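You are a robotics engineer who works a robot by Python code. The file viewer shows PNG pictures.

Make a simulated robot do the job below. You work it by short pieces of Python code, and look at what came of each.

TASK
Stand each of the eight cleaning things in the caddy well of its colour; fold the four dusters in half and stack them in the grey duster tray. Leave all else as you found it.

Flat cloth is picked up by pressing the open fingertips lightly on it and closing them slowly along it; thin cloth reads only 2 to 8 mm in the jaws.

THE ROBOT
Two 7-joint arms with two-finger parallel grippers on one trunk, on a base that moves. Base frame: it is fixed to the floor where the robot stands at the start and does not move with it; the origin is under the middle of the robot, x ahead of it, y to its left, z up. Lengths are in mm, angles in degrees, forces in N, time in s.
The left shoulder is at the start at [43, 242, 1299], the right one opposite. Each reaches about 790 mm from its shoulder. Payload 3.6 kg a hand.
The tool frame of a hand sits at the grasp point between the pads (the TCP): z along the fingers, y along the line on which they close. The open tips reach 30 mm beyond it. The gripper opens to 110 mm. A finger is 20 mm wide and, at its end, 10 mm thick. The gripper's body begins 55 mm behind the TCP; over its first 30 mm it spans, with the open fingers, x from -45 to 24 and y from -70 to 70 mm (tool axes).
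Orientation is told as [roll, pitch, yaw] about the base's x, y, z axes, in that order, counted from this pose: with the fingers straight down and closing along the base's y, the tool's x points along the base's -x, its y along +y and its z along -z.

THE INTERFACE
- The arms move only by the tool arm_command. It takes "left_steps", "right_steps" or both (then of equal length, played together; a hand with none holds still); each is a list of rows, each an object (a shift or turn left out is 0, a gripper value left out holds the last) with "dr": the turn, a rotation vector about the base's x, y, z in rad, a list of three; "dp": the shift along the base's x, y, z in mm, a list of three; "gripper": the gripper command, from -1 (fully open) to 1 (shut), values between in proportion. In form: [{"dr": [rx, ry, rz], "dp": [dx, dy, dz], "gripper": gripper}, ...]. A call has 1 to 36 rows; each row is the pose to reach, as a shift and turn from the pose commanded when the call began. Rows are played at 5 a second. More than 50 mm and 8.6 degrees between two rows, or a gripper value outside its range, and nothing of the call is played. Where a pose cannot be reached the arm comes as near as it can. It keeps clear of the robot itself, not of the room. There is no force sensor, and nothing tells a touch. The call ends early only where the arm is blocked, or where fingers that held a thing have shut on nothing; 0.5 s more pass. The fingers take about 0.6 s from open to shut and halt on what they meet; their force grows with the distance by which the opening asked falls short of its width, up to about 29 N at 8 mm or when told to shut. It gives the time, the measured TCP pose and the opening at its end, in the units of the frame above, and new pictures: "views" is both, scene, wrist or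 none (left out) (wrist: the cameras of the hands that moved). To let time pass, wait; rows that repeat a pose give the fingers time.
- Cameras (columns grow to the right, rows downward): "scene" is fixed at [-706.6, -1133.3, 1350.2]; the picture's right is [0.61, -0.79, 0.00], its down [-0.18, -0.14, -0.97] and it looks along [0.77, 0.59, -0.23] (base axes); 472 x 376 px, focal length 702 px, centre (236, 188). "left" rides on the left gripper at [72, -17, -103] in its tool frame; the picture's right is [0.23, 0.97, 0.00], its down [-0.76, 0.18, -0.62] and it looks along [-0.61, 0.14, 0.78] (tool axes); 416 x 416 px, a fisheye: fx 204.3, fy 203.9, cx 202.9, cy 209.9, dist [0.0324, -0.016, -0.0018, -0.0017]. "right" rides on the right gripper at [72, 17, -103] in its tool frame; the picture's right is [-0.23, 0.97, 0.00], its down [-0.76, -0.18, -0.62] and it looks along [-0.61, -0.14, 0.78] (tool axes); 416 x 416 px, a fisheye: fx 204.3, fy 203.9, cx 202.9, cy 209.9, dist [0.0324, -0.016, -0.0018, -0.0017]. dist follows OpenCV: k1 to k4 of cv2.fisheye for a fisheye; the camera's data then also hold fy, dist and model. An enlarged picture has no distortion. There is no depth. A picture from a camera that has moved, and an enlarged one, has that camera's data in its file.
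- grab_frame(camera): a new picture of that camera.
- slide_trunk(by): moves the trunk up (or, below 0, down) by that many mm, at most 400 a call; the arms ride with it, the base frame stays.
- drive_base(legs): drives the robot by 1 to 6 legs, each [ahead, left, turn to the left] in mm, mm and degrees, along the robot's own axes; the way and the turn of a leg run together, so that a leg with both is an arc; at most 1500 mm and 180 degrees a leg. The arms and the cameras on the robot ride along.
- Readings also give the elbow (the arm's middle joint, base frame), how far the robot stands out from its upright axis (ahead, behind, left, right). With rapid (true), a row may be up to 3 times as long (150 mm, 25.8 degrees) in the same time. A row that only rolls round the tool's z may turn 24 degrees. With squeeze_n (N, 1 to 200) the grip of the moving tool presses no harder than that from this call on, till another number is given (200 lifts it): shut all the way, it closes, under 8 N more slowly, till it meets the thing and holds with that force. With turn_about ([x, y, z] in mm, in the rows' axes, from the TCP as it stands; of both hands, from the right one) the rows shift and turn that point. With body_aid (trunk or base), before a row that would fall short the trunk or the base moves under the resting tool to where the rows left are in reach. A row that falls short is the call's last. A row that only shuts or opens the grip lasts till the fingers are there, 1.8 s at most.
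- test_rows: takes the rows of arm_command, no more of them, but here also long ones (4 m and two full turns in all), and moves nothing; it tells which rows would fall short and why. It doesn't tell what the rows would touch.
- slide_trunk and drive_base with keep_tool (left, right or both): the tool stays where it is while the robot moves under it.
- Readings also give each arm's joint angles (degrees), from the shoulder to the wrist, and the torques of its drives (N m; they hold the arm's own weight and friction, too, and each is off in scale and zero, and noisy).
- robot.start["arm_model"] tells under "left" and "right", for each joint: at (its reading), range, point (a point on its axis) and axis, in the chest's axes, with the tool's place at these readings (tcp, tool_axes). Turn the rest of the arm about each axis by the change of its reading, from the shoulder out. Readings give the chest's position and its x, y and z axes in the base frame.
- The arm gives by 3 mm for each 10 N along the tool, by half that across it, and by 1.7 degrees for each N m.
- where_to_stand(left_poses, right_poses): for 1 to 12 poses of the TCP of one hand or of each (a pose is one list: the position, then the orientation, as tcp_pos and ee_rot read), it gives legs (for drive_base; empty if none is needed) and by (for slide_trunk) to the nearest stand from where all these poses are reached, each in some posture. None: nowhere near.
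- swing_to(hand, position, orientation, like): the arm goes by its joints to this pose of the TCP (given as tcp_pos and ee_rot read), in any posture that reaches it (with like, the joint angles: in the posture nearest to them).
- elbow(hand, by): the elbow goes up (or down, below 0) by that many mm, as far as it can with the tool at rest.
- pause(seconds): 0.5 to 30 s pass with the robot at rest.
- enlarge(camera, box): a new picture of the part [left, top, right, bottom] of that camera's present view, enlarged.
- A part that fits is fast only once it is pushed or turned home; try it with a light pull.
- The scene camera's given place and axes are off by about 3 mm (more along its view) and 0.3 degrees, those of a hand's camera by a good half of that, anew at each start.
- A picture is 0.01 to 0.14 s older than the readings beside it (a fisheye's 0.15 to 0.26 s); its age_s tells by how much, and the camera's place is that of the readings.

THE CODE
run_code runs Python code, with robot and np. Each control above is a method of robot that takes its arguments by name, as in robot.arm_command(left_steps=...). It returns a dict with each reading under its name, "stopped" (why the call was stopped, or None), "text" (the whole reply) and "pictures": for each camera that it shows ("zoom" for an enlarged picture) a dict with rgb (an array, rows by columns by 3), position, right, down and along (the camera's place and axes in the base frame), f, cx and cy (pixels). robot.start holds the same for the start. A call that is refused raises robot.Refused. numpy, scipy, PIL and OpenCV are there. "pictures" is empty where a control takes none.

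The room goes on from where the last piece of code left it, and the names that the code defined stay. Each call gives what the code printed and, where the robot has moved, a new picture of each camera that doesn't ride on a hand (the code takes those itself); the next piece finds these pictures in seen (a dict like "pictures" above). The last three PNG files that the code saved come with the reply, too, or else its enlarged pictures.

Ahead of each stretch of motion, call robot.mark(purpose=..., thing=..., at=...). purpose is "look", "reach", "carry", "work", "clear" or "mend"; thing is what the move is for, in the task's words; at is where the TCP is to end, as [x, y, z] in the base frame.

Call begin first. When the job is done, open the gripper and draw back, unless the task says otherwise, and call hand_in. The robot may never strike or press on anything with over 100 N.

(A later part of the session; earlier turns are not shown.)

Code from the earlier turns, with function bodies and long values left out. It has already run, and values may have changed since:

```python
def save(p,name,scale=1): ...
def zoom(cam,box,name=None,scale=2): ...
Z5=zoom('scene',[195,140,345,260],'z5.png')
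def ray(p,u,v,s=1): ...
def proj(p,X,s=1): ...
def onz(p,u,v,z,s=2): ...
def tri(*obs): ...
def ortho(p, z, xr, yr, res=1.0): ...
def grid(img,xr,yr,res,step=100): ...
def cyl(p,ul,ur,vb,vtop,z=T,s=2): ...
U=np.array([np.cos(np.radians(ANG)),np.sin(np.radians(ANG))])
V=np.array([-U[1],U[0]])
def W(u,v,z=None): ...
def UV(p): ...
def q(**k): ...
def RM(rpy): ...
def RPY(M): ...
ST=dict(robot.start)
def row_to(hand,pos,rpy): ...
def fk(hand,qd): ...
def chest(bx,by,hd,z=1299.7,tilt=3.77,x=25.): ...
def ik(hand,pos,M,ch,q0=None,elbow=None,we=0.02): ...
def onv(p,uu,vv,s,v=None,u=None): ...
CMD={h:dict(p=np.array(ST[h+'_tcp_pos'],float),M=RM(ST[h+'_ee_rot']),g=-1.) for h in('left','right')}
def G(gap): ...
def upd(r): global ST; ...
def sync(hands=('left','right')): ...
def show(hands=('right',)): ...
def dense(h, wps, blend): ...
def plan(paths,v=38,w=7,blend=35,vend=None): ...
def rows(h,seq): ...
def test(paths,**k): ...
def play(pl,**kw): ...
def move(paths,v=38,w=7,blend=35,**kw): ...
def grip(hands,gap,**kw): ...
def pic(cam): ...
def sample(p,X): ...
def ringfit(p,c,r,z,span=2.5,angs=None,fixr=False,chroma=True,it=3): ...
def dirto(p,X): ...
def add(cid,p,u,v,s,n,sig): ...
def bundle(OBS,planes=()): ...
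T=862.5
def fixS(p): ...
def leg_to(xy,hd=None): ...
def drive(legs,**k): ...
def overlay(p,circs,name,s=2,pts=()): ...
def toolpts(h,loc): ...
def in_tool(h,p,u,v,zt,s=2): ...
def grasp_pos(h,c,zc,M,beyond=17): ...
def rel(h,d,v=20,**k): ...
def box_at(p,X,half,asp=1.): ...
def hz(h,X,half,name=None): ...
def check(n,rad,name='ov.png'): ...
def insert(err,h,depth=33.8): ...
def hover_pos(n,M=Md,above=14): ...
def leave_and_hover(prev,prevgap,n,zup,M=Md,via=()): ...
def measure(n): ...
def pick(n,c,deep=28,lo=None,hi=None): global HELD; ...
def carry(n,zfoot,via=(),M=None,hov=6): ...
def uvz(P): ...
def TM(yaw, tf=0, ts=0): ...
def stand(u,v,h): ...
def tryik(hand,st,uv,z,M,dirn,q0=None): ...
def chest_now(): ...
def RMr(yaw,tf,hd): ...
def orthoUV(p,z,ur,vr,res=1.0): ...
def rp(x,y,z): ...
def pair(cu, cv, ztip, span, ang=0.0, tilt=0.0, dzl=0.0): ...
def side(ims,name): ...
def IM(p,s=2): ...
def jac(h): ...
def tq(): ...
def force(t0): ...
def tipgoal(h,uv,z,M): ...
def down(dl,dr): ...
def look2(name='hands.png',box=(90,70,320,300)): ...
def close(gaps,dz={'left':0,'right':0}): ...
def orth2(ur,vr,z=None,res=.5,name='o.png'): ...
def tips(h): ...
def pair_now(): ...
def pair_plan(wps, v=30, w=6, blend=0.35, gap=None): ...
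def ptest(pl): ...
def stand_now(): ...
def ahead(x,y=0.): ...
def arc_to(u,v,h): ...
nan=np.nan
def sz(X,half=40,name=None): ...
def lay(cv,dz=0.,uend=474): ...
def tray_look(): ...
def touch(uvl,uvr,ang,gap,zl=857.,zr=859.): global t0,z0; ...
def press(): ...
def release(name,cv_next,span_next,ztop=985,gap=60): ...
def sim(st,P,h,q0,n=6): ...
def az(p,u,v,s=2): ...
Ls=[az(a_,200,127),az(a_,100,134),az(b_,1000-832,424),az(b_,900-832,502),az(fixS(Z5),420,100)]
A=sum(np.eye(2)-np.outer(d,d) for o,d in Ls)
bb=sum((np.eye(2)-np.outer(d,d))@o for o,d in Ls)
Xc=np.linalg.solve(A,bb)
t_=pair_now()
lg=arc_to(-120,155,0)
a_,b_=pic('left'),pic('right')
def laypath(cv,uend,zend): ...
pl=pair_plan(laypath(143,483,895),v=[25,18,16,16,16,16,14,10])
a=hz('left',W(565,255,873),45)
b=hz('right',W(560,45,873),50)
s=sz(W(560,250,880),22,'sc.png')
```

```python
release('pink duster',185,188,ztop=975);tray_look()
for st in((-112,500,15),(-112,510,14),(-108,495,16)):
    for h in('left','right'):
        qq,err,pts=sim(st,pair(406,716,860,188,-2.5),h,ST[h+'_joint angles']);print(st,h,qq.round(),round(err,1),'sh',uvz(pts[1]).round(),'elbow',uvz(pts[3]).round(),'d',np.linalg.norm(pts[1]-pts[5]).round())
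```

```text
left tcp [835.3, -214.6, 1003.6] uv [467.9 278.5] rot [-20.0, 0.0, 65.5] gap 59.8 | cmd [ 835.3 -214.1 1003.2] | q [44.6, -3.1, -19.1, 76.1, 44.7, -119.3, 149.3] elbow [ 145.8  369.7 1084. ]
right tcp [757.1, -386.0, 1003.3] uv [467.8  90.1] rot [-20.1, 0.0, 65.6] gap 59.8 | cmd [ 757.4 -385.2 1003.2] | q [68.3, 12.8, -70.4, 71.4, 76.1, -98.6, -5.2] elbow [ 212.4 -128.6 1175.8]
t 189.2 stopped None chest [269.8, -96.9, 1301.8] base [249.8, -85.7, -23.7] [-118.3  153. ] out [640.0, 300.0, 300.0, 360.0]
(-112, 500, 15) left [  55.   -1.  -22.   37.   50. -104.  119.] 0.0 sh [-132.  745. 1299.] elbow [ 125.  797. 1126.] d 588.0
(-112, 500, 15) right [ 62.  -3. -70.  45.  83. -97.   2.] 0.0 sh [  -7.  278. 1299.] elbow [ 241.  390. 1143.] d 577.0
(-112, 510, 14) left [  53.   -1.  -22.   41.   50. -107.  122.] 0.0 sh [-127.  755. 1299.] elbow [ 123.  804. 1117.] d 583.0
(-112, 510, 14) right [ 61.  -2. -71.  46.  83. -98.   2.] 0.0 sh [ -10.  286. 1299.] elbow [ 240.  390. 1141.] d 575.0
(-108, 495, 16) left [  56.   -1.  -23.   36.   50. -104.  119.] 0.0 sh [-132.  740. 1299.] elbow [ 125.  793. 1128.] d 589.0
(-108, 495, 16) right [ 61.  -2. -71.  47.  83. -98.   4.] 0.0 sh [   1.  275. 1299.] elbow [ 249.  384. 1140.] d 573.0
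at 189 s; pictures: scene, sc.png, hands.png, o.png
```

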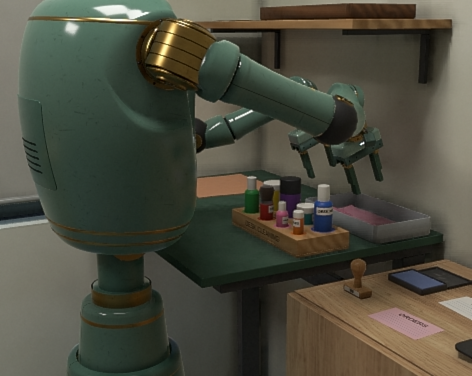

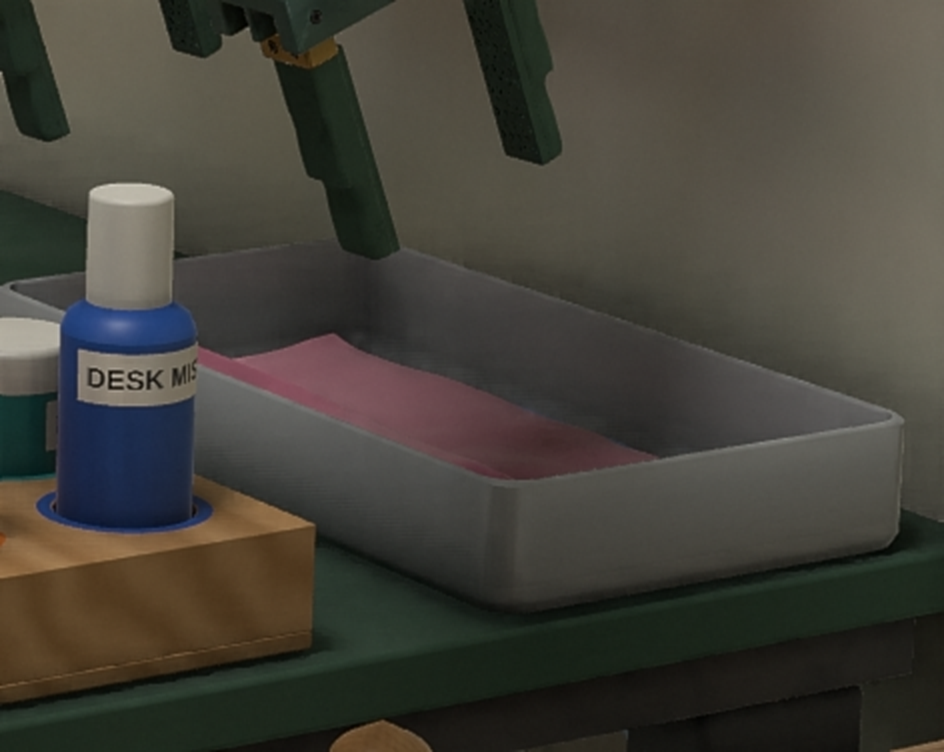

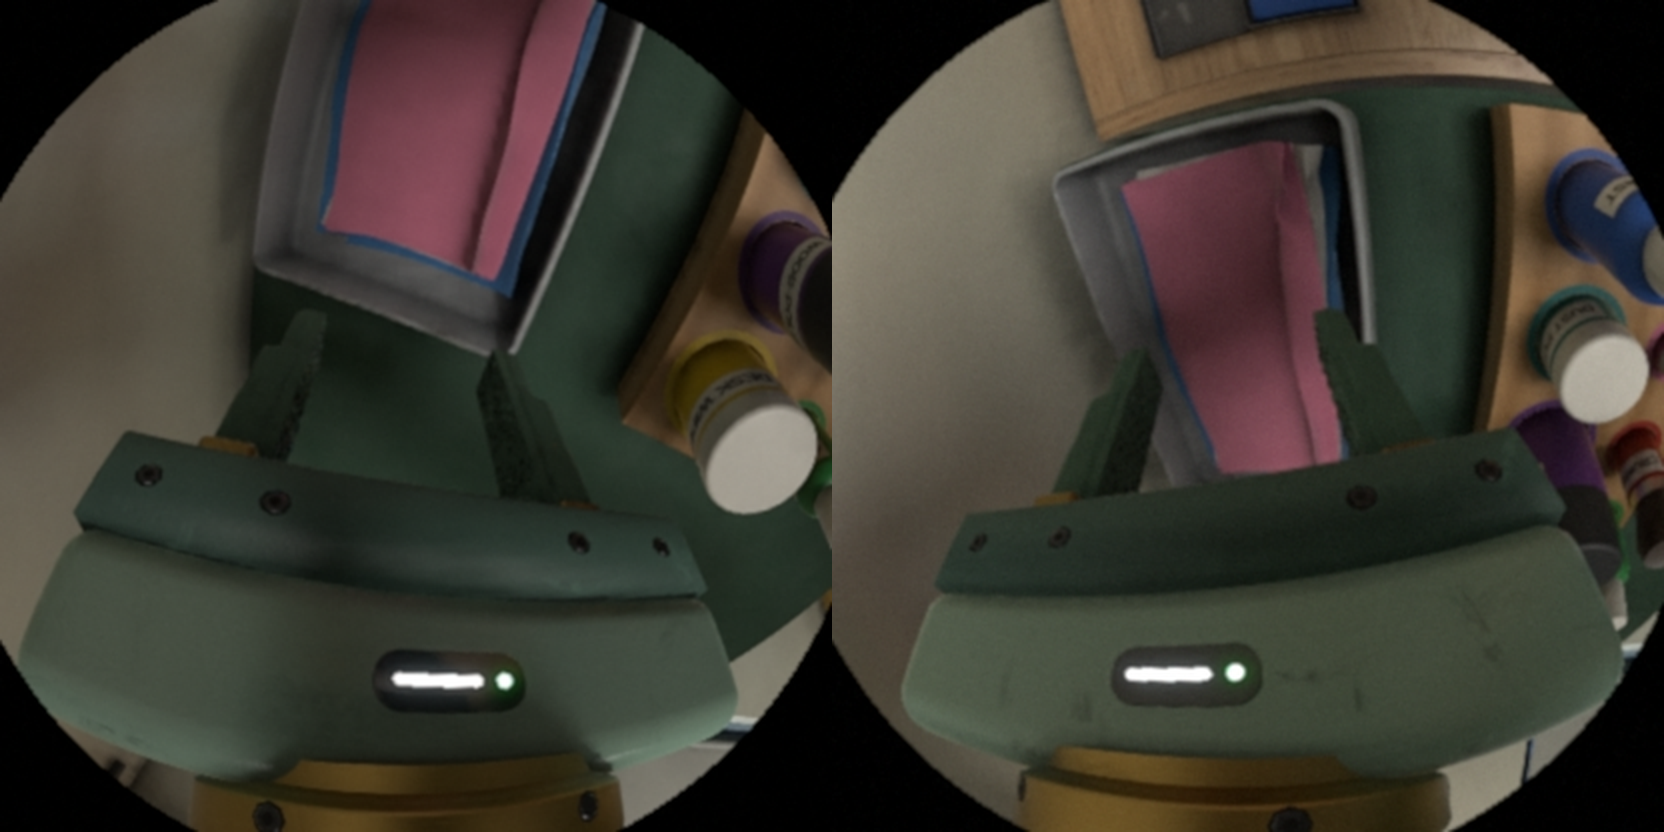

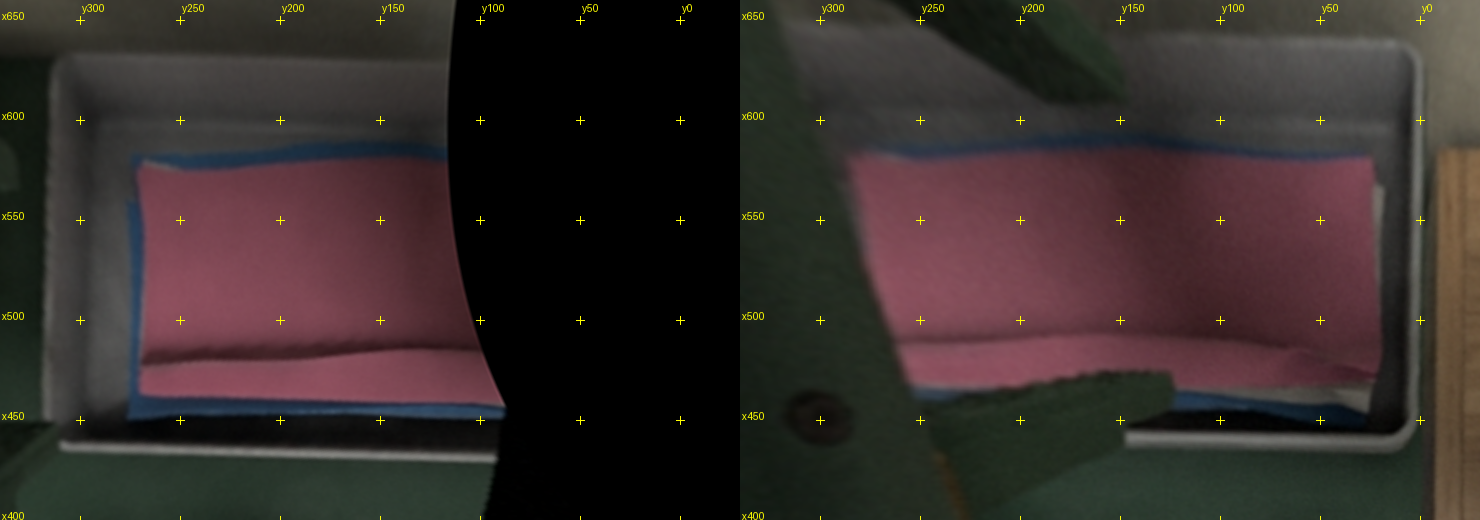

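```python
La=hz('left',W(478,255,880),36);Rb=hz('right',W(478,40,880),36);side([IM(La),IM(Rb)],'hands.png')
Sp=sz(W(480,220,890),26,'sc.png');Rc_=hz('right',W(478,240,880),30,'r.png')
```

```text
at 189 s; pictures: hands.png, sc.png, r.png
```

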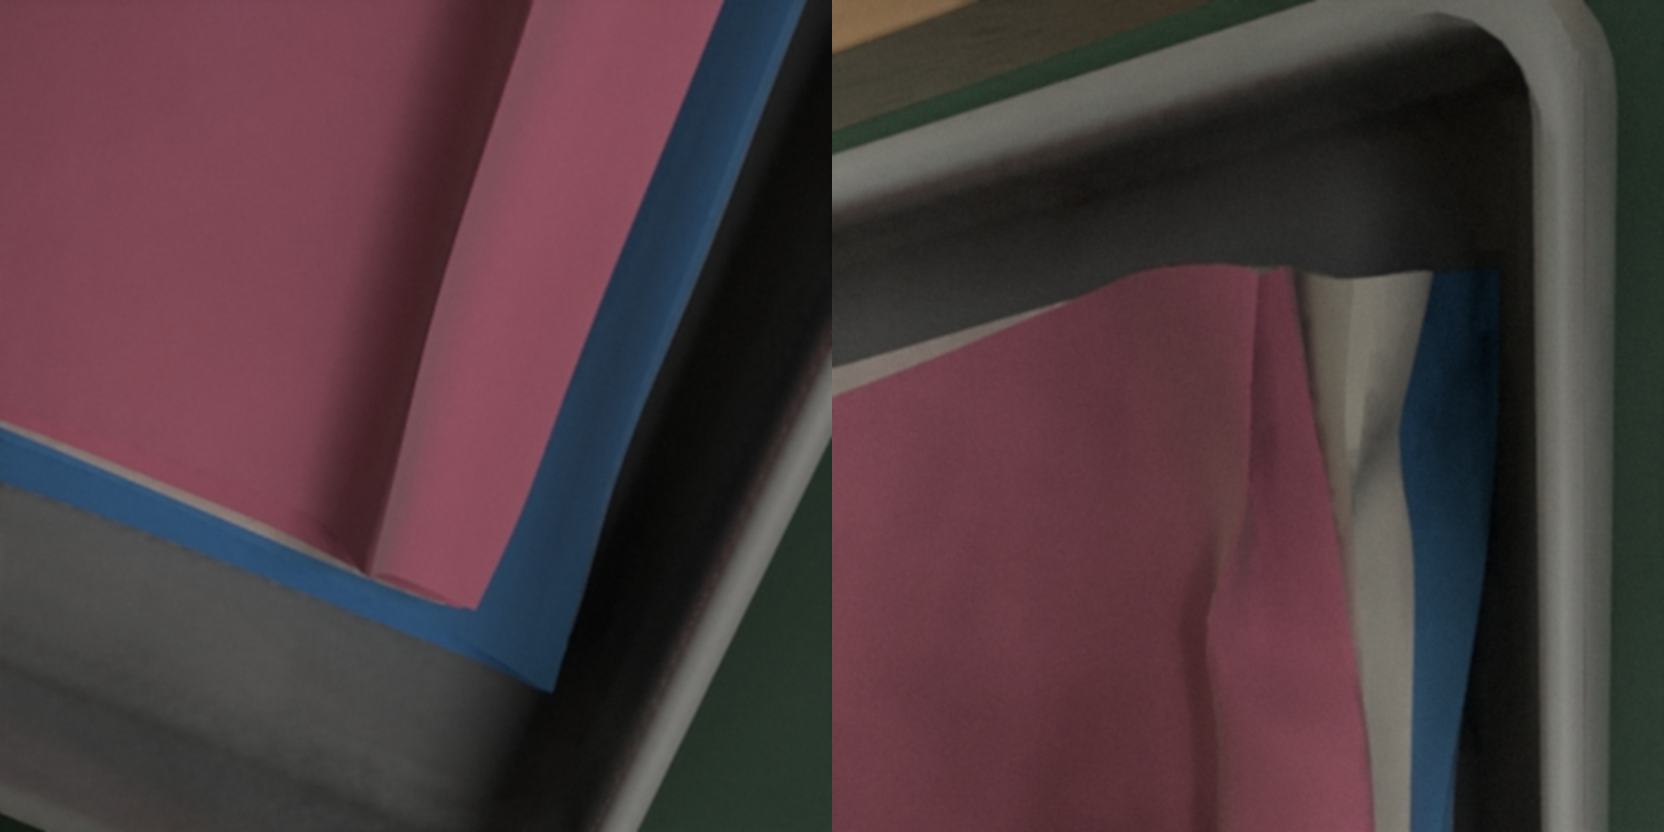

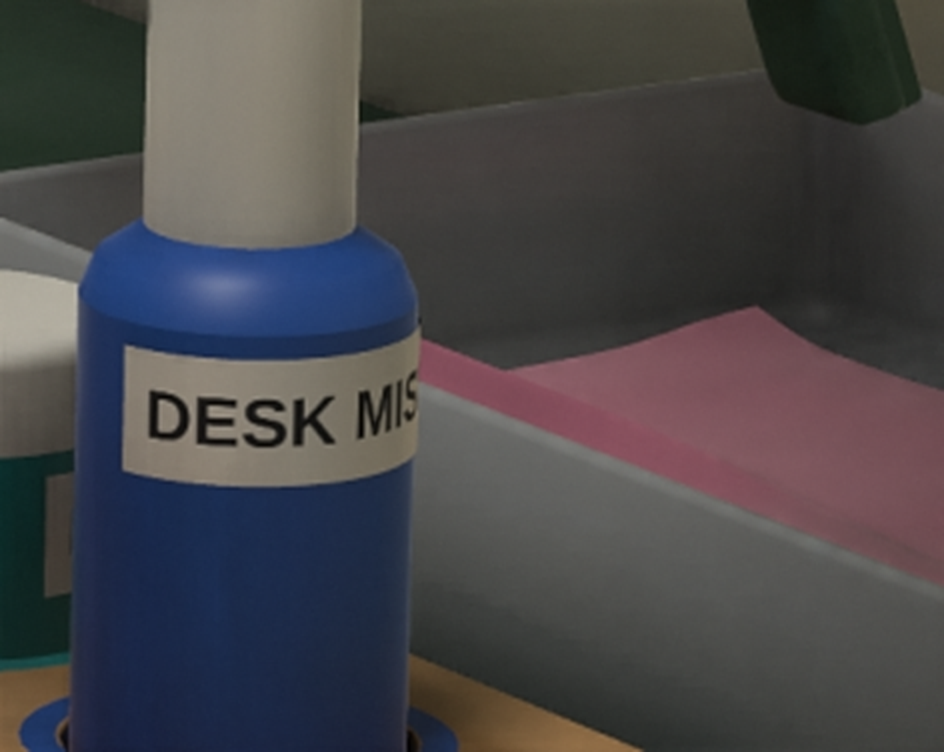

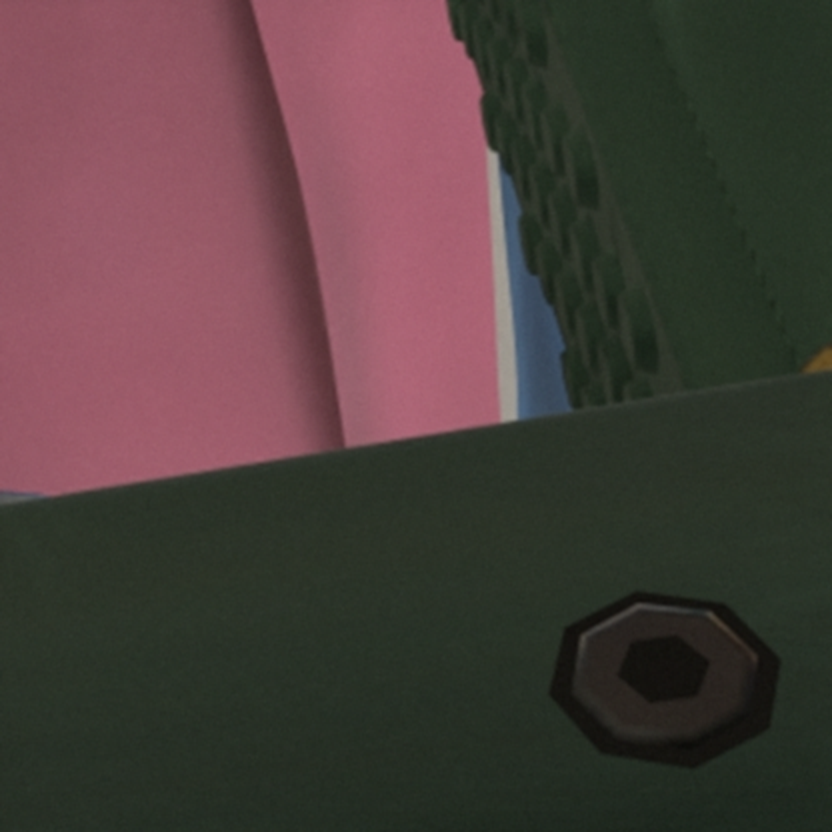

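```python
print('crest',[onv(Sp,u,v,2,u=480) for u,v in((430,342),(500,368),(700,448))])
X,res=tri((Sp,756,306,2),(pic('left'),322,229,2));print('far left corner',uvz(X),res)
print('crest end',uvz(onz(La,375,575,890)),uvz(onz(La,375,575,880)),'edge',uvz(onz(La,476,608,880)),'blue',uvz(onz(La,553,692,868)))
o1,d1=ray(La,450,240,2);o2,d2=ray(Rc_,300,180,2)
for z in(875,885,895): print(z,uvz(onz(La,450,240,z)),uvz(onz(Rc_,300,180,z)),'|',uvz(onz(La,625,250,z)),uvz(onz(Rc_,490,200,z)))
```

```text
crest [array([480. , 231. , 892.4]), array([480. , 214. , 892.4]), array([480. , 167. , 891.7])]
far left corner [571.1 270.4 878.1] [2.4 2.4]
crest end [473.6 264.3 890. ] [474.8 267.  880. ] edge [462.3 266.7 880. ] blue [450.5 276.3 868. ]
875 [479.3 232.8 875. ] [486.5 211.4 875. ] | [461.1 228.7 875. ] [465.5 212.8 875. ]
885 [477.9 231.6 885. ] [483.2 202.5 885. ] | [460.6 227.7 885. ] [463.3 203.8 885. ]
895 [476.6 230.5 895. ] [480.  193.6 895. ] | [460.  226.7 895. ] [461.  194.9 895. ]
at 189 s; pictures: none, as the robot has not moved
```

```python
def stroke(name,u0,u1,z0_,z1_,cv=150,span=176):
    pl=pair_plan([(u0+2,cv,915,span,0,16,0),(u0,cv,z0_,span,0,15,0),(u1,cv,z1_,span,0,10,0),(u1-1,cv,z1_+14,span,0,10,0)],v=[26,14,8,12],blend=[.3,.15,.15])
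    assert ptest(pl)
    robot.mark(purpose='work',thing='smooth the fold of the '+name+' flat',at=pair(u1,cv,z1_,span,0,10)['right'][0].tolist())
    play(pl)
stroke('pink duster',499,468,879,881)
pl=pair_plan([(470,155,925,180,0,14,10),(478,185,975,188,0,20,60)],v=[22,26])
robot.mark(purpose='clear',thing='pink duster',at=pl['right'][-1][0].tolist())
play(pl);show(('left','right'));tray_look()
```

```text
test 12 every row is in reach
left tcp [834.7, -214.0, 1003.0] uv [467.1 278.8] rot [-19.9, 0.1, 65.7] gap 59.8 | cmd [ 835.3 -214.1 1003.2] | q [44.6, -3.0, -19.3, 76.2, 45.0, -119.5, 149.8] elbow [ 145.3  370.8 1082.9]
right tcp [757.3, -386.0, 1003.3] uv [468.   90.2] rot [-19.9, 0.0, 65.6] gap 60.1 | cmd [ 757.4 -385.2 1003.2] | q [68.4, 12.7, -70.5, 71.2, 76.4, -98.7, -5.4] elbow [ 211.9 -127.4 1176.8]
t 193.7 stopped None chest [269.8, -96.7, 1301.6] base [249.8, -85.7, -23.7] [-118.3  153. ] out [640.0, 300.0, 300.0, 360.0]
at 194 s; pictures: scene, sc.png, hands.png, o.png
```

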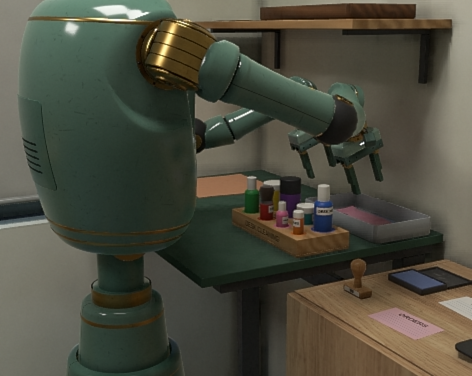

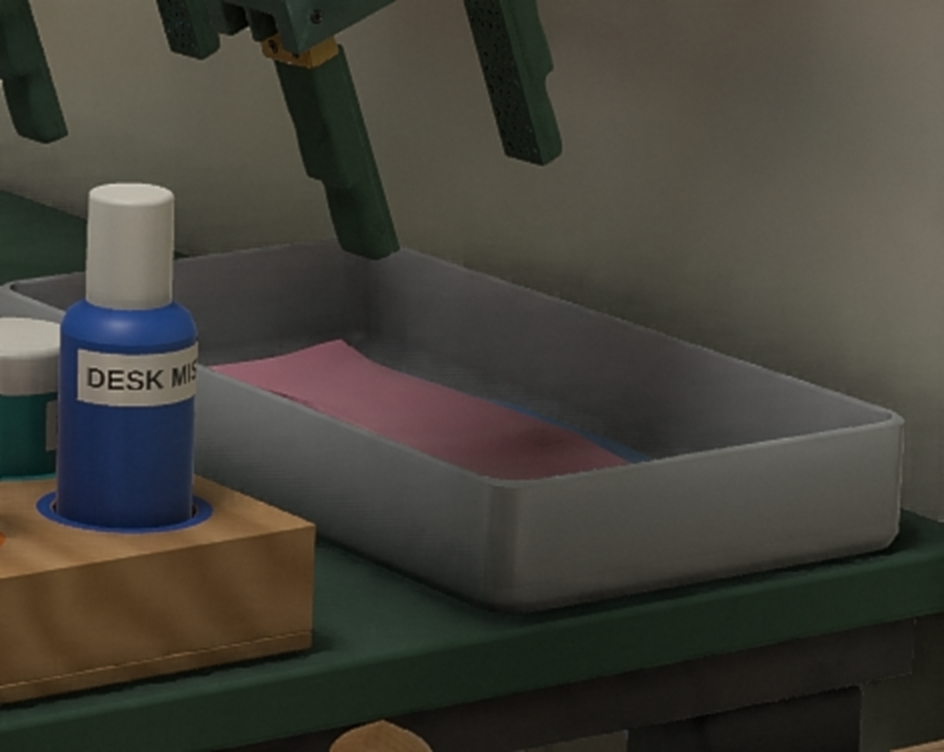

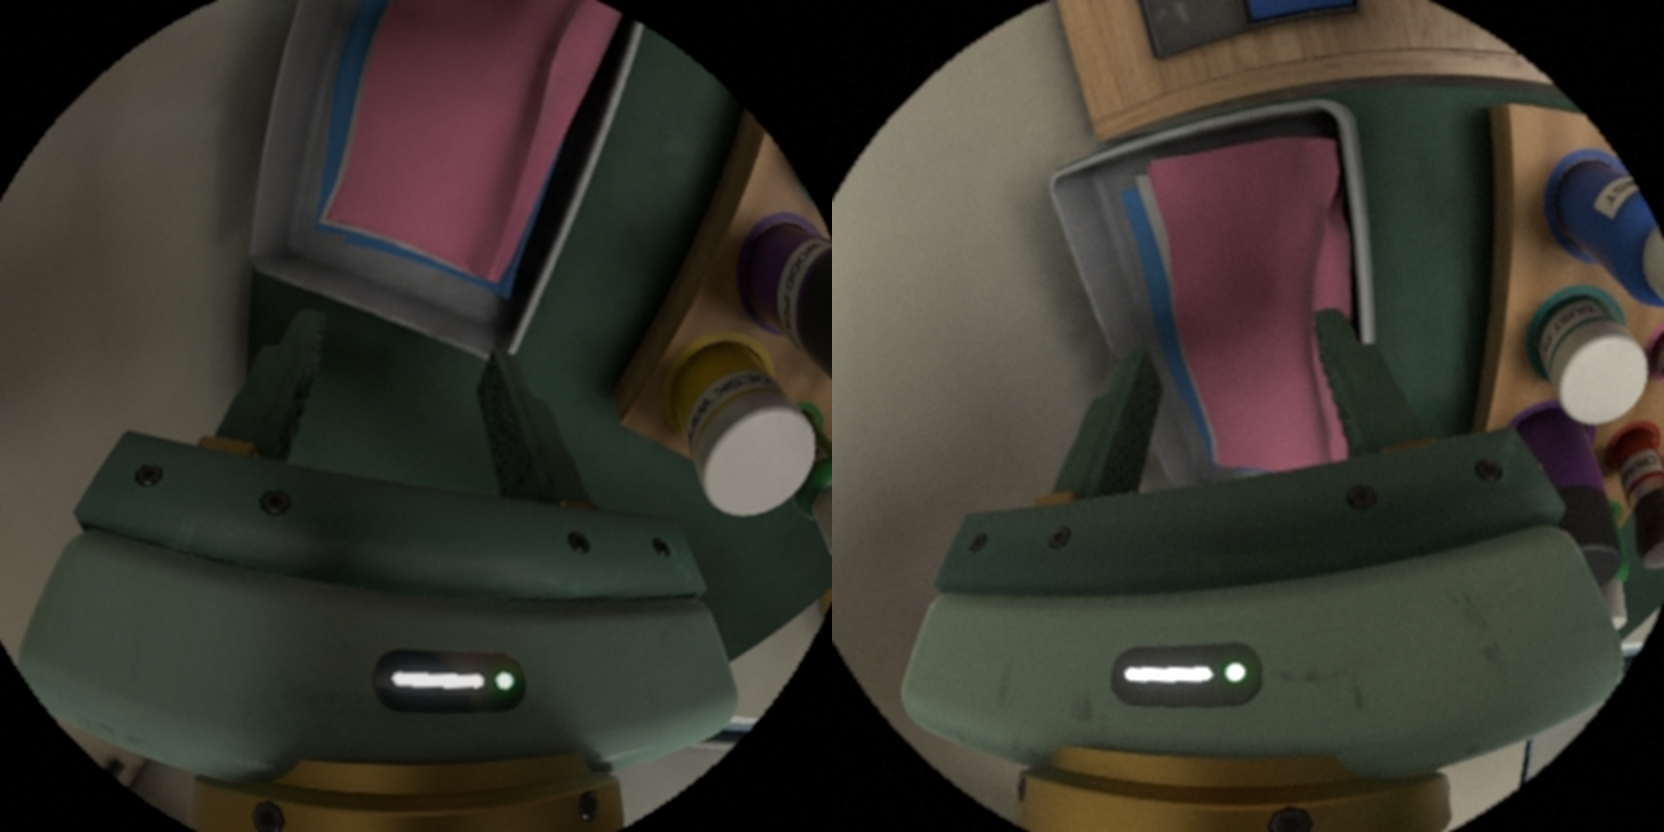

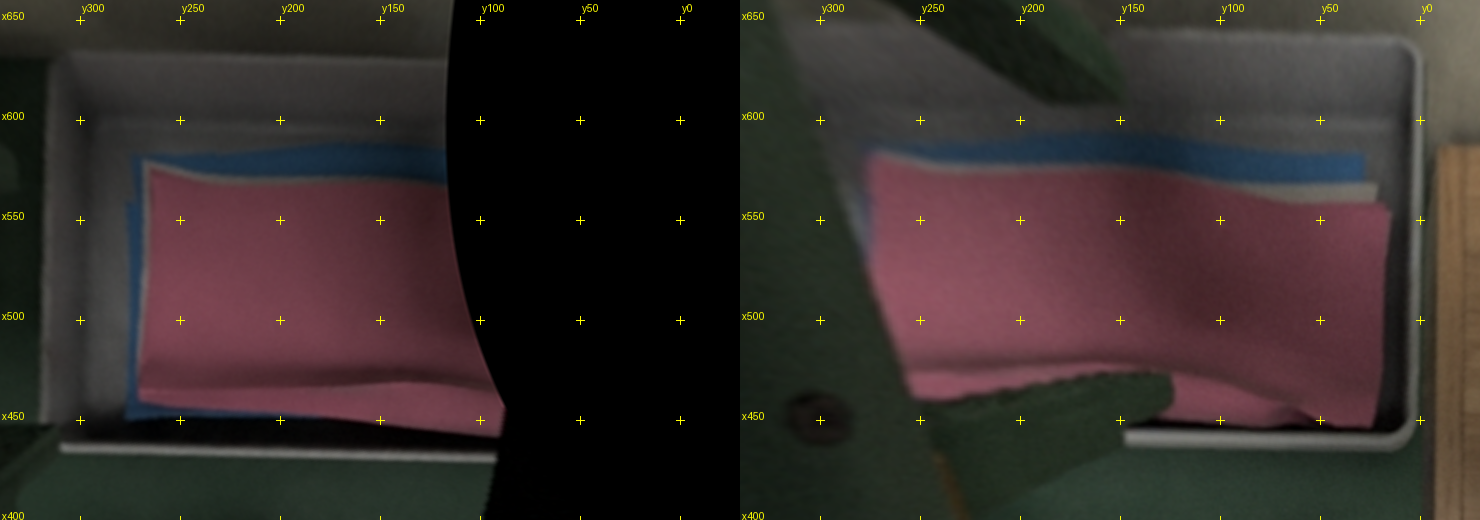

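```python
La=hz('left',W(470,235,880),48);Rb=hz('right',W(462,55,880),48);side([IM(La),IM(Rb)],'hands.png')
Sp=sz(W(500,170,890),36,'sc.png')
```

```text
at 194 s; pictures: hands.png, sc.png
```

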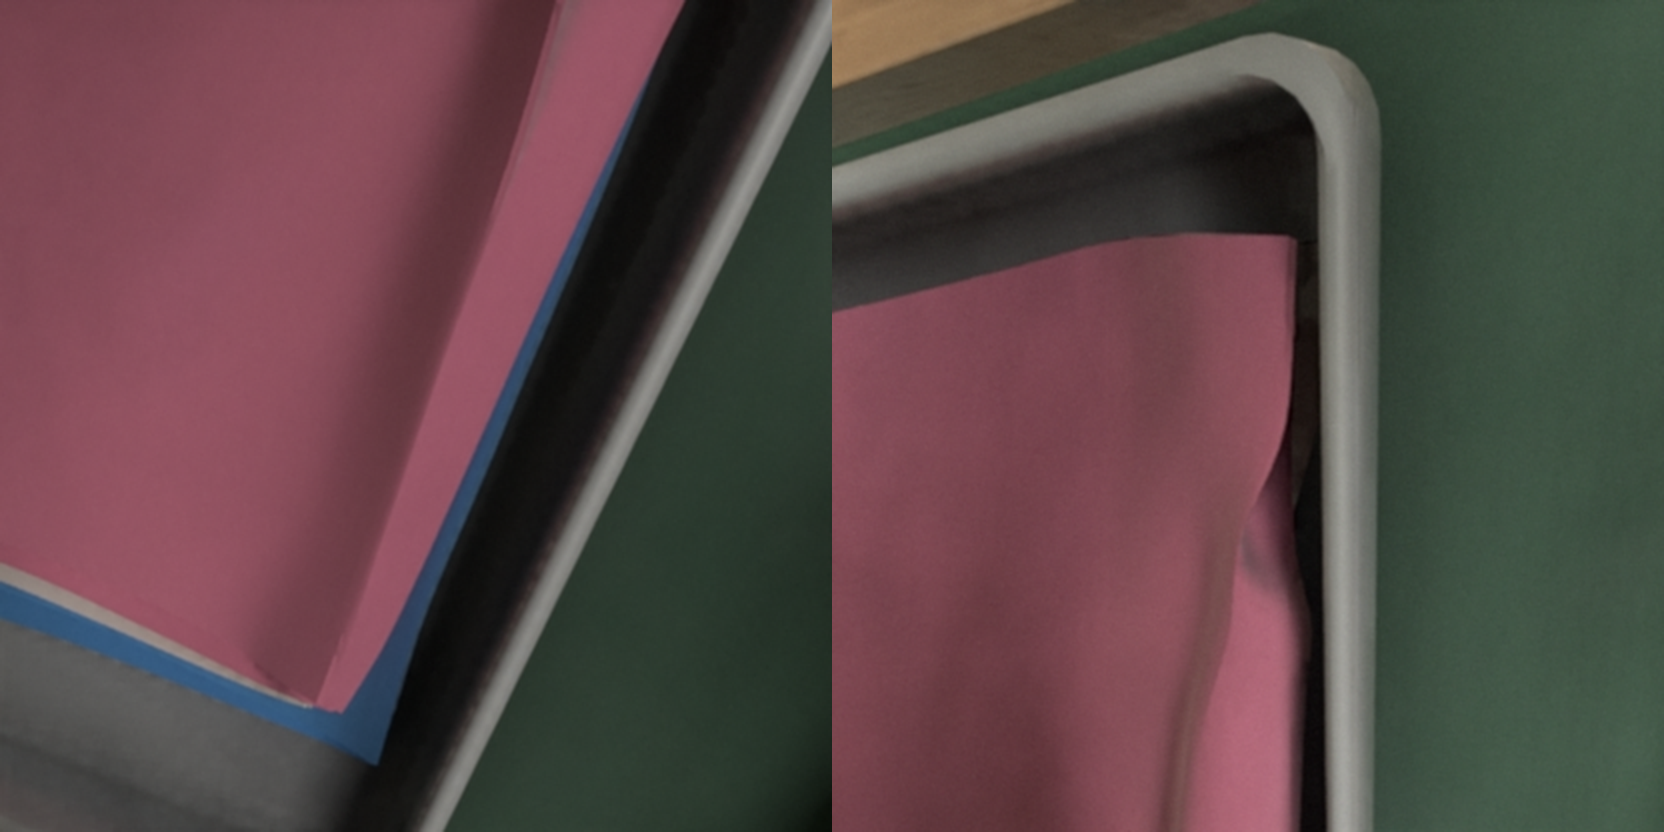

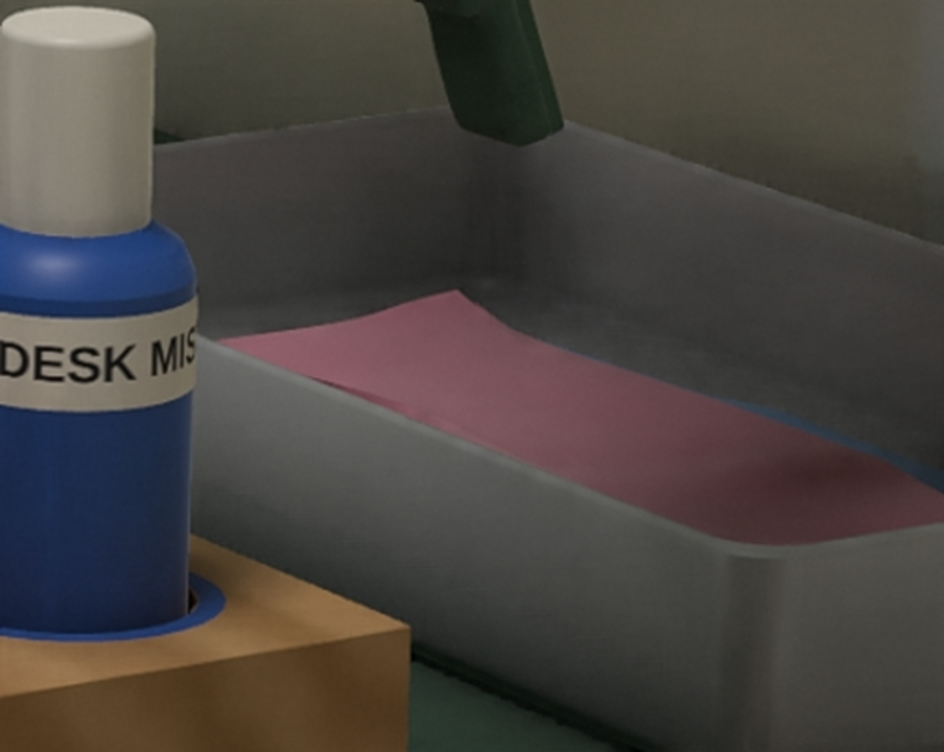

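```python
lg=arc_to(-114,510,14);print(lg)
robot.mark(purpose='reach',thing='orange duster',at=pair(406,716,860,188,-2.5)['right'][0].tolist())
drive([lg]);print(stand_now(),pair_now());show(('left',))
for h in('left','right'):
    qq,err,pts=sim(stand_now(),pair(406,714,858,188,-2.5),h,ST[h+'_joint angles']);print(h,qq.round(),round(err,1),'elbow',uvz(pts[3]).round(),'d',np.linalg.norm(pts[1]-pts[5]).round())
a_,b_=orth2((240,590),(550,920),z=T+.5)
pl=pair_plan([(410,710,930,188,-1,3),(406,714,903,188,-2.5,0,60),(406,714,857,188,-2.5,0,60)],v=[30,20,20]);ptest(pl)
```

```text
[50.36038549430444, 354.2386356232724, 13.2]
[-116.4  509.2   13.5] [460.2 677.4 974.8 188.5  13.   19.9]
left tcp [1002.5, 246.0, 1003.3] uv [429.1 767. ] rot [-19.9, 0.1, 78.6] gap 59.8 | cmd [1002.5  246.  1003.3] | q [44.7, -3.0, -19.3, 76.0, 45.0, -119.5, 149.7] elbow [  95.5  784.  1084. ]
t 196.4 stopped None chest [425.5, 234.9, 1301.5] base [399.2, 237.6, -11.0] [-116.4  509.2] out [640.0, 320.0, 300.0, 360.0]
left [  54.   -0.  -22.   39.   50. -105.  121.] 0.0 elbow [ 124.  802. 1121.] d 585.0
right [ 62.  -4. -71.  43.  82. -96.  -1.] 0.0 elbow [ 233.  395. 1144.] d 580.0
test 9 every row is in reach
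at 196 s; pictures: scene, o.png
```

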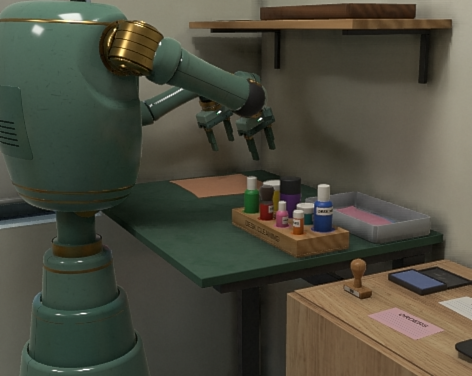

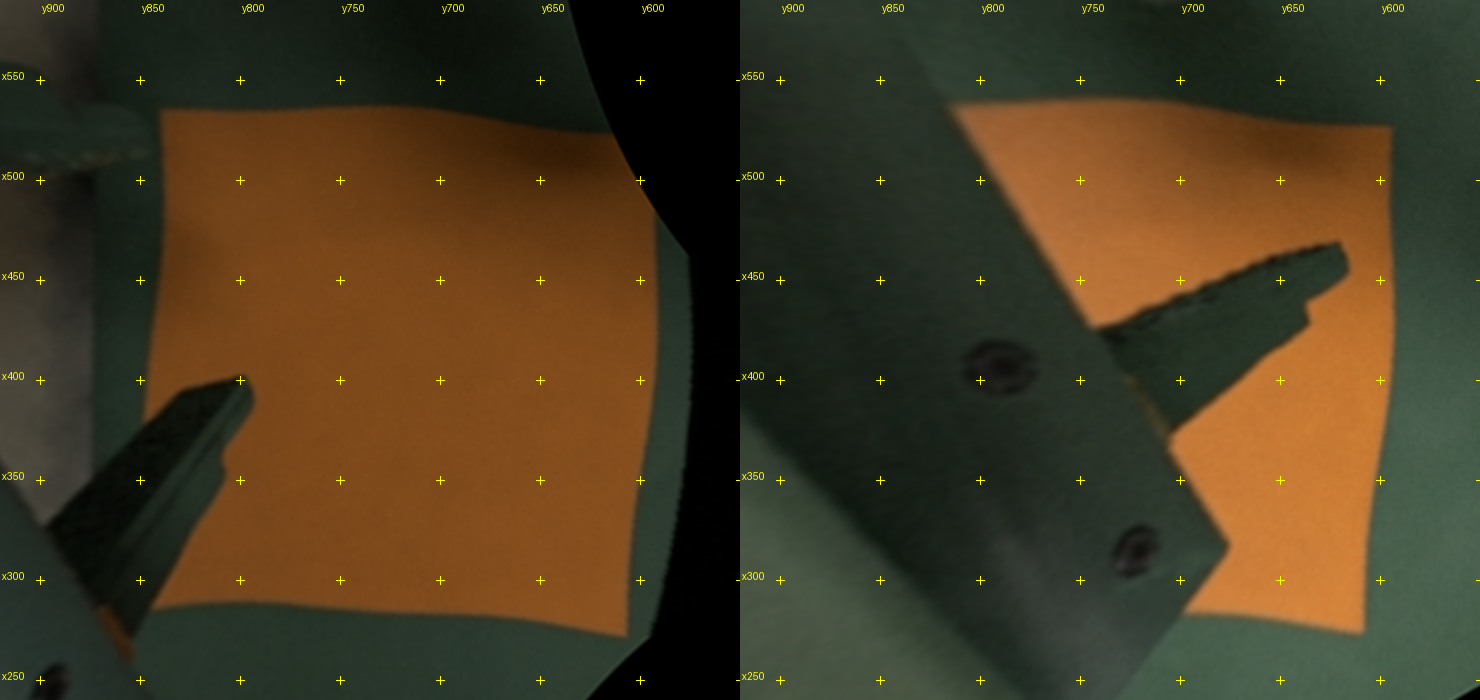

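```python
pl=pair_plan([(411,711,932,190,-1,3),(406,716,903,190,-3.3,0,60)],v=[30,20])
if ptest(pl):
    play(pl);show(('left','right'))
    a_,b_=orth2((240,590),(550,920),z=T+.5)
```

```text
test 7 every row is in reach
left tcp [1004.3, 292.6, 933.3] uv [411.4 810.1] rot [-0.1, -0.1, 62.2] gap 59.8 | cmd [1004.7  293.2  933. ] | q [53.1, -0.6, -17.9, 48.8, 53.5, -119.1, 127.3] elbow [ 121.4  803.7 1119. ]
right tcp [915.9, 124.7, 932.7] uv [400.6 620.7] rot [-0.1, 0.2, 62.2] gap 60.1 | cmd [916.1 125.1 933. ] | q [64.3, 0.1, -70.2, 53.5, 88.2, -105.2, 9.2] elbow [ 246.8  377.2 1155.9]
t 198.2 stopped None chest [425.1, 233.8, 1301.4] base [399.1, 237.2, -11.0] [-116.4  508.8] out [640.0, 320.0, 300.0, 300.0]
at 198 s; pictures: scene, o.png
```

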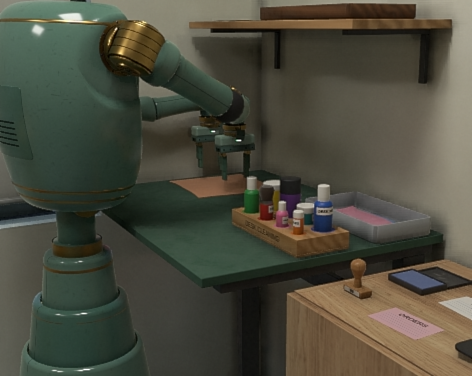

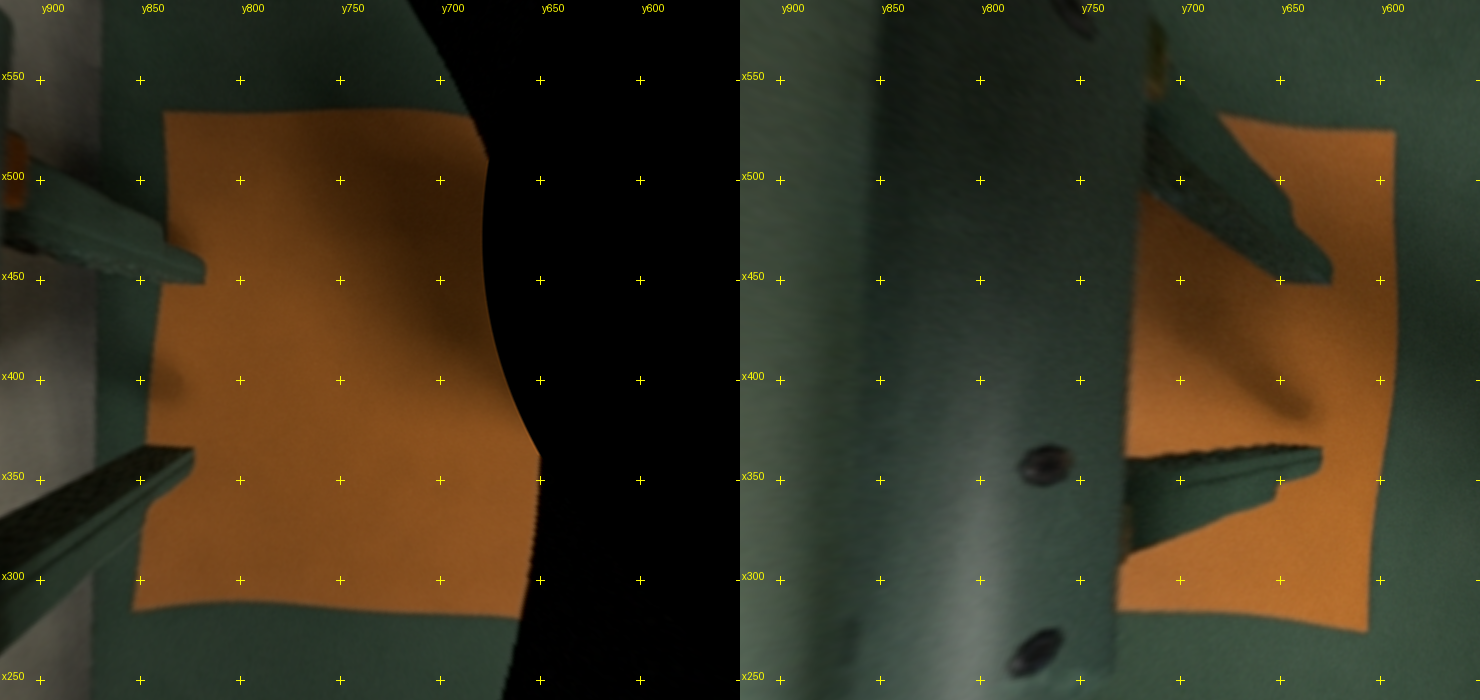

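```python
d=touch((411.7,812),(401.2,621),-3.2,60,zl=856.6,zr=858.9)
if all(2.0<v<5.5 for v in d.values()):
    robot.mark(purpose='work',thing='pinch the orange duster on its middle line',at=CMD['right']['p'].tolist())
    close([56,51,46,41,36,31,26,21,16,12,0,0]);show(('left','right'));press()
a_,b_=orth2((240,590),(550,920),z=T+.5)
a=hz('left',W(411,810,875),65);b=hz('right',W(401,620,875),65);side([IM(a),IM(b)],'hands.png')
```

```text
left tcp [1005.2, 293.2, 890.0] uv [412.  811.1] rot [-0.1, -0.3, 62.2] gap 60.1 | cmd [1005.1  294.3  886.6] | q [54.7, -0.9, -21.5, 37.3, 48.6, -104.6, 119.5] elbow [ 126.2  801.5 1124.9]
right tcp [915.5, 127.0, 892.2] uv [399.2 622.6] rot [0.2, 0.0, 62.3] gap 59.8 | cmd [915.8 127.5 888.9] | q [61.9, -3.5, -70.7, 44.1, 83.0, -97.1, 1.5] elbow [ 234.1  394.8 1146.2]
t 199.9 stopped None chest [423.7, 234.0, 1301.8] base [399.1, 237.3, -11.0] [-116.4  508.8] out [640.0, 320.0, 300.0, 300.0]
give {'left': np.float64(3.1), 'right': np.float64(3.6)} force {'left': array([-1.5,  2.2,  8.2]), 'right': array([-0.5, -1.5,  8.2])}
left tcp [1005.0, 293.3, 890.0] uv [411.7 811.1] rot [-0.2, 0.1, 62.3] gap 3.6 | cmd [1005.1  294.3  886.6] | q [54.5, -0.8, -21.1, 37.6, 48.8, -104.6, 119.5] elbow [ 125.7  802.3 1125.1]
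right tcp [915.0, 127.5, 892.2] uv [398.6 622.9] rot [0.2, 0.0, 62.1] gap 4.0 | cmd [915.8 127.5 888.9] | q [61.8, -3.5, -70.6, 44.2, 82.9, -97.1, 1.7] elbow [ 233.8  394.2 1144.9]
t 209.1 stopped None chest [423.4, 233.9, 1301.7] base [399.1, 237.2, -11.0] [-116.4  508.8] out [640.0, 320.0, 300.0, 300.0]
give {'left': np.float64(3.1), 'right': np.float64(3.6)} force {'left': array([-1.3, -0.3,  5.6]), 'right': array([-3.6,  0.4,  8.6])}
at 209 s; pictures: scene, o.png, hands.png
```

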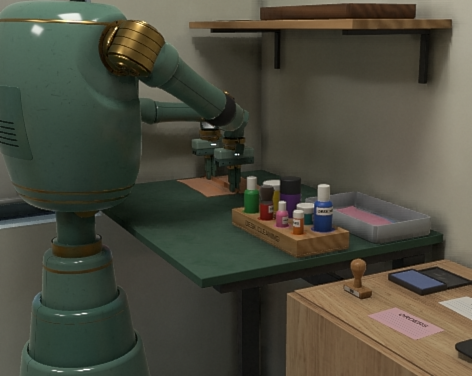

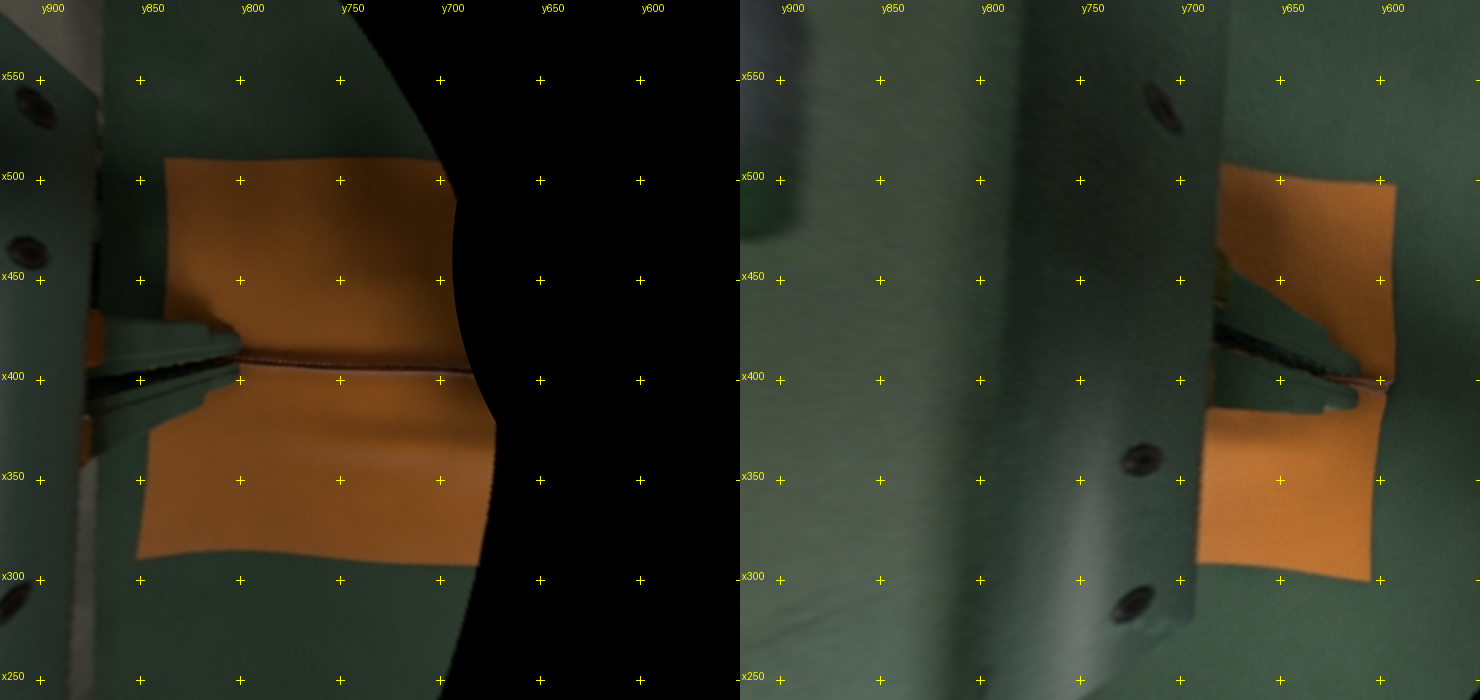

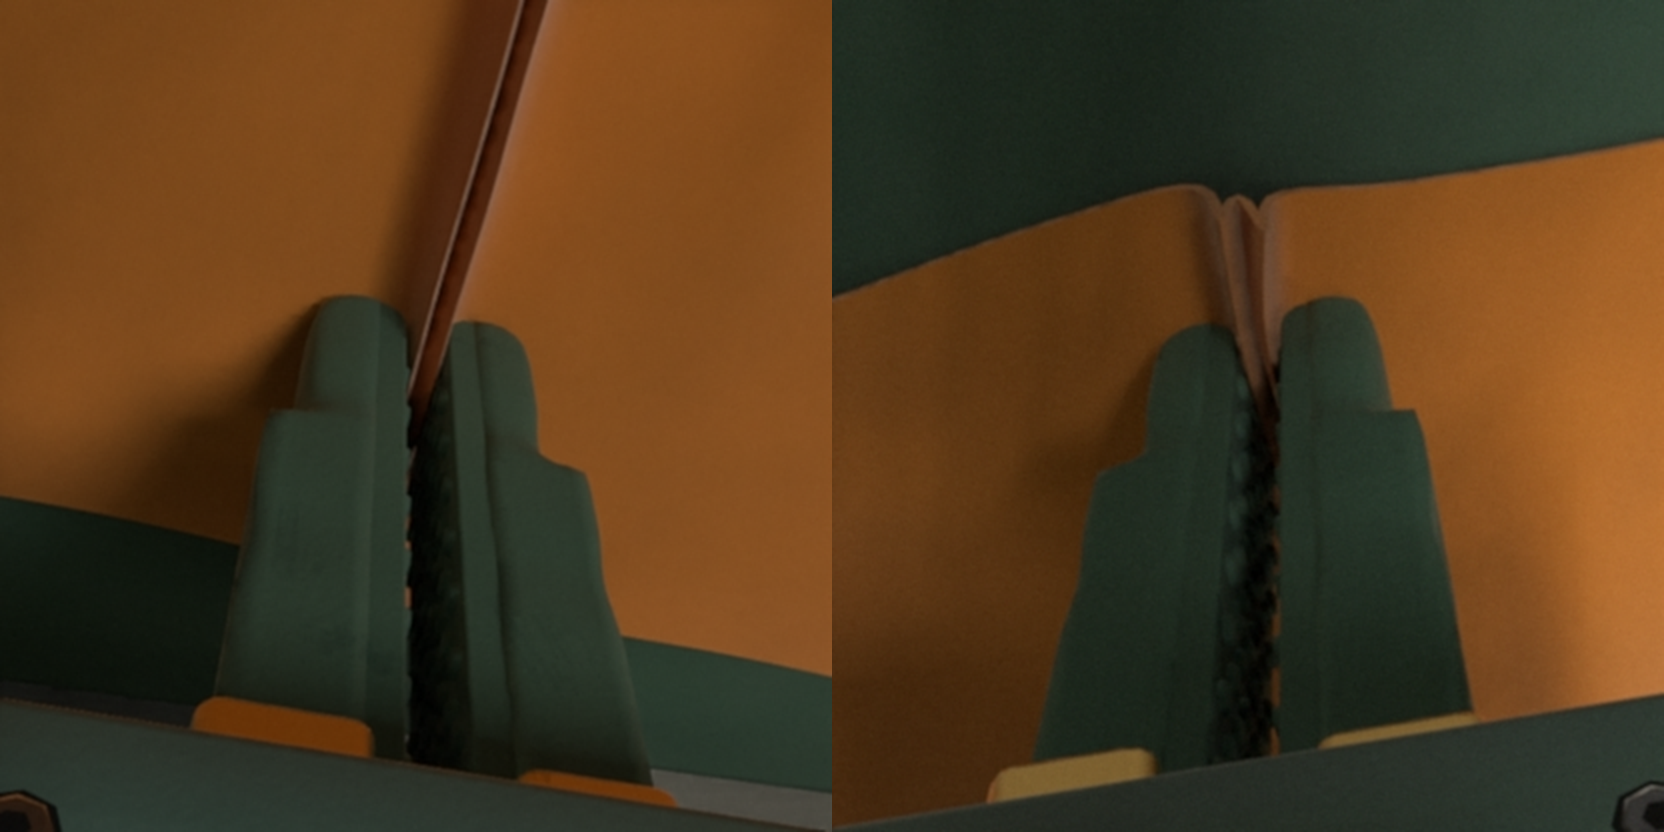

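```python
s0=pair_now();print(s0)
cu,cv,h_=ahead(680,-5)
pl=pair_plan([(s0[0]+14,s0[1]-20,960,nan,0,8),(cu,cv,1030,nan,h_,42)],v=[24,32])
qq=np.array(ST['left_joint angles']);ev=[]
for p,M,g in pl['left']:
    qq,err,pts=ik('left',p,M,chest_now(),qq);ev.append(uvz(pts[3])[1])
print(np.array(ev))
if max(ev)<812 and ptest(pl):
    robot.mark(purpose='work',thing='fold the orange duster in half by lifting its middle line',at=pl['right'][-1][0].tolist())
    play(pl);show(('left','right'))
    s=sz(W(cu,cv,990),60,'sc.png');a_,b_=pic('left'),pic('right');side([IM(a_),IM(b_)],'hands.png')
```

```text
[405.3 717.6 857.8 189.2  -3.6   0. ]
[802.7 803.1 801.3 798.  795.  793.3 793.  792.8 791.9 790.2 787.9 786.4]
test 12 every row is in reach
left tcp [1063.1, 198.9, 1051.9] uv [503.7 749.3] rot [-42.0, 0.2, 78.8] gap 3.4 | cmd [1064.   199.2 1052.3] | q [50.2, -1.6, -29.0, 71.5, 27.9, -90.7, 145.5] elbow [ 113.1  790.9 1105.2]
right tcp [1027.3, 13.1, 1052.0] uv [548.2 565.3] rot [-42.0, 0.1, 79.1] gap 3.8 | cmd [1027.9   13.5 1052.3] | q [71.0, 17.8, -72.6, 73.1, 54.7, -80.1, -9.8] elbow [ 277.6  285.9 1191. ]
t 212.7 stopped None chest [425.0, 233.5, 1302.0] base [399.1, 237.2, -11.0] [-116.4  508.8] out [690.0, 320.0, 300.0, 390.0]
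at 213 s; pictures: scene, sc.png, hands.png
```

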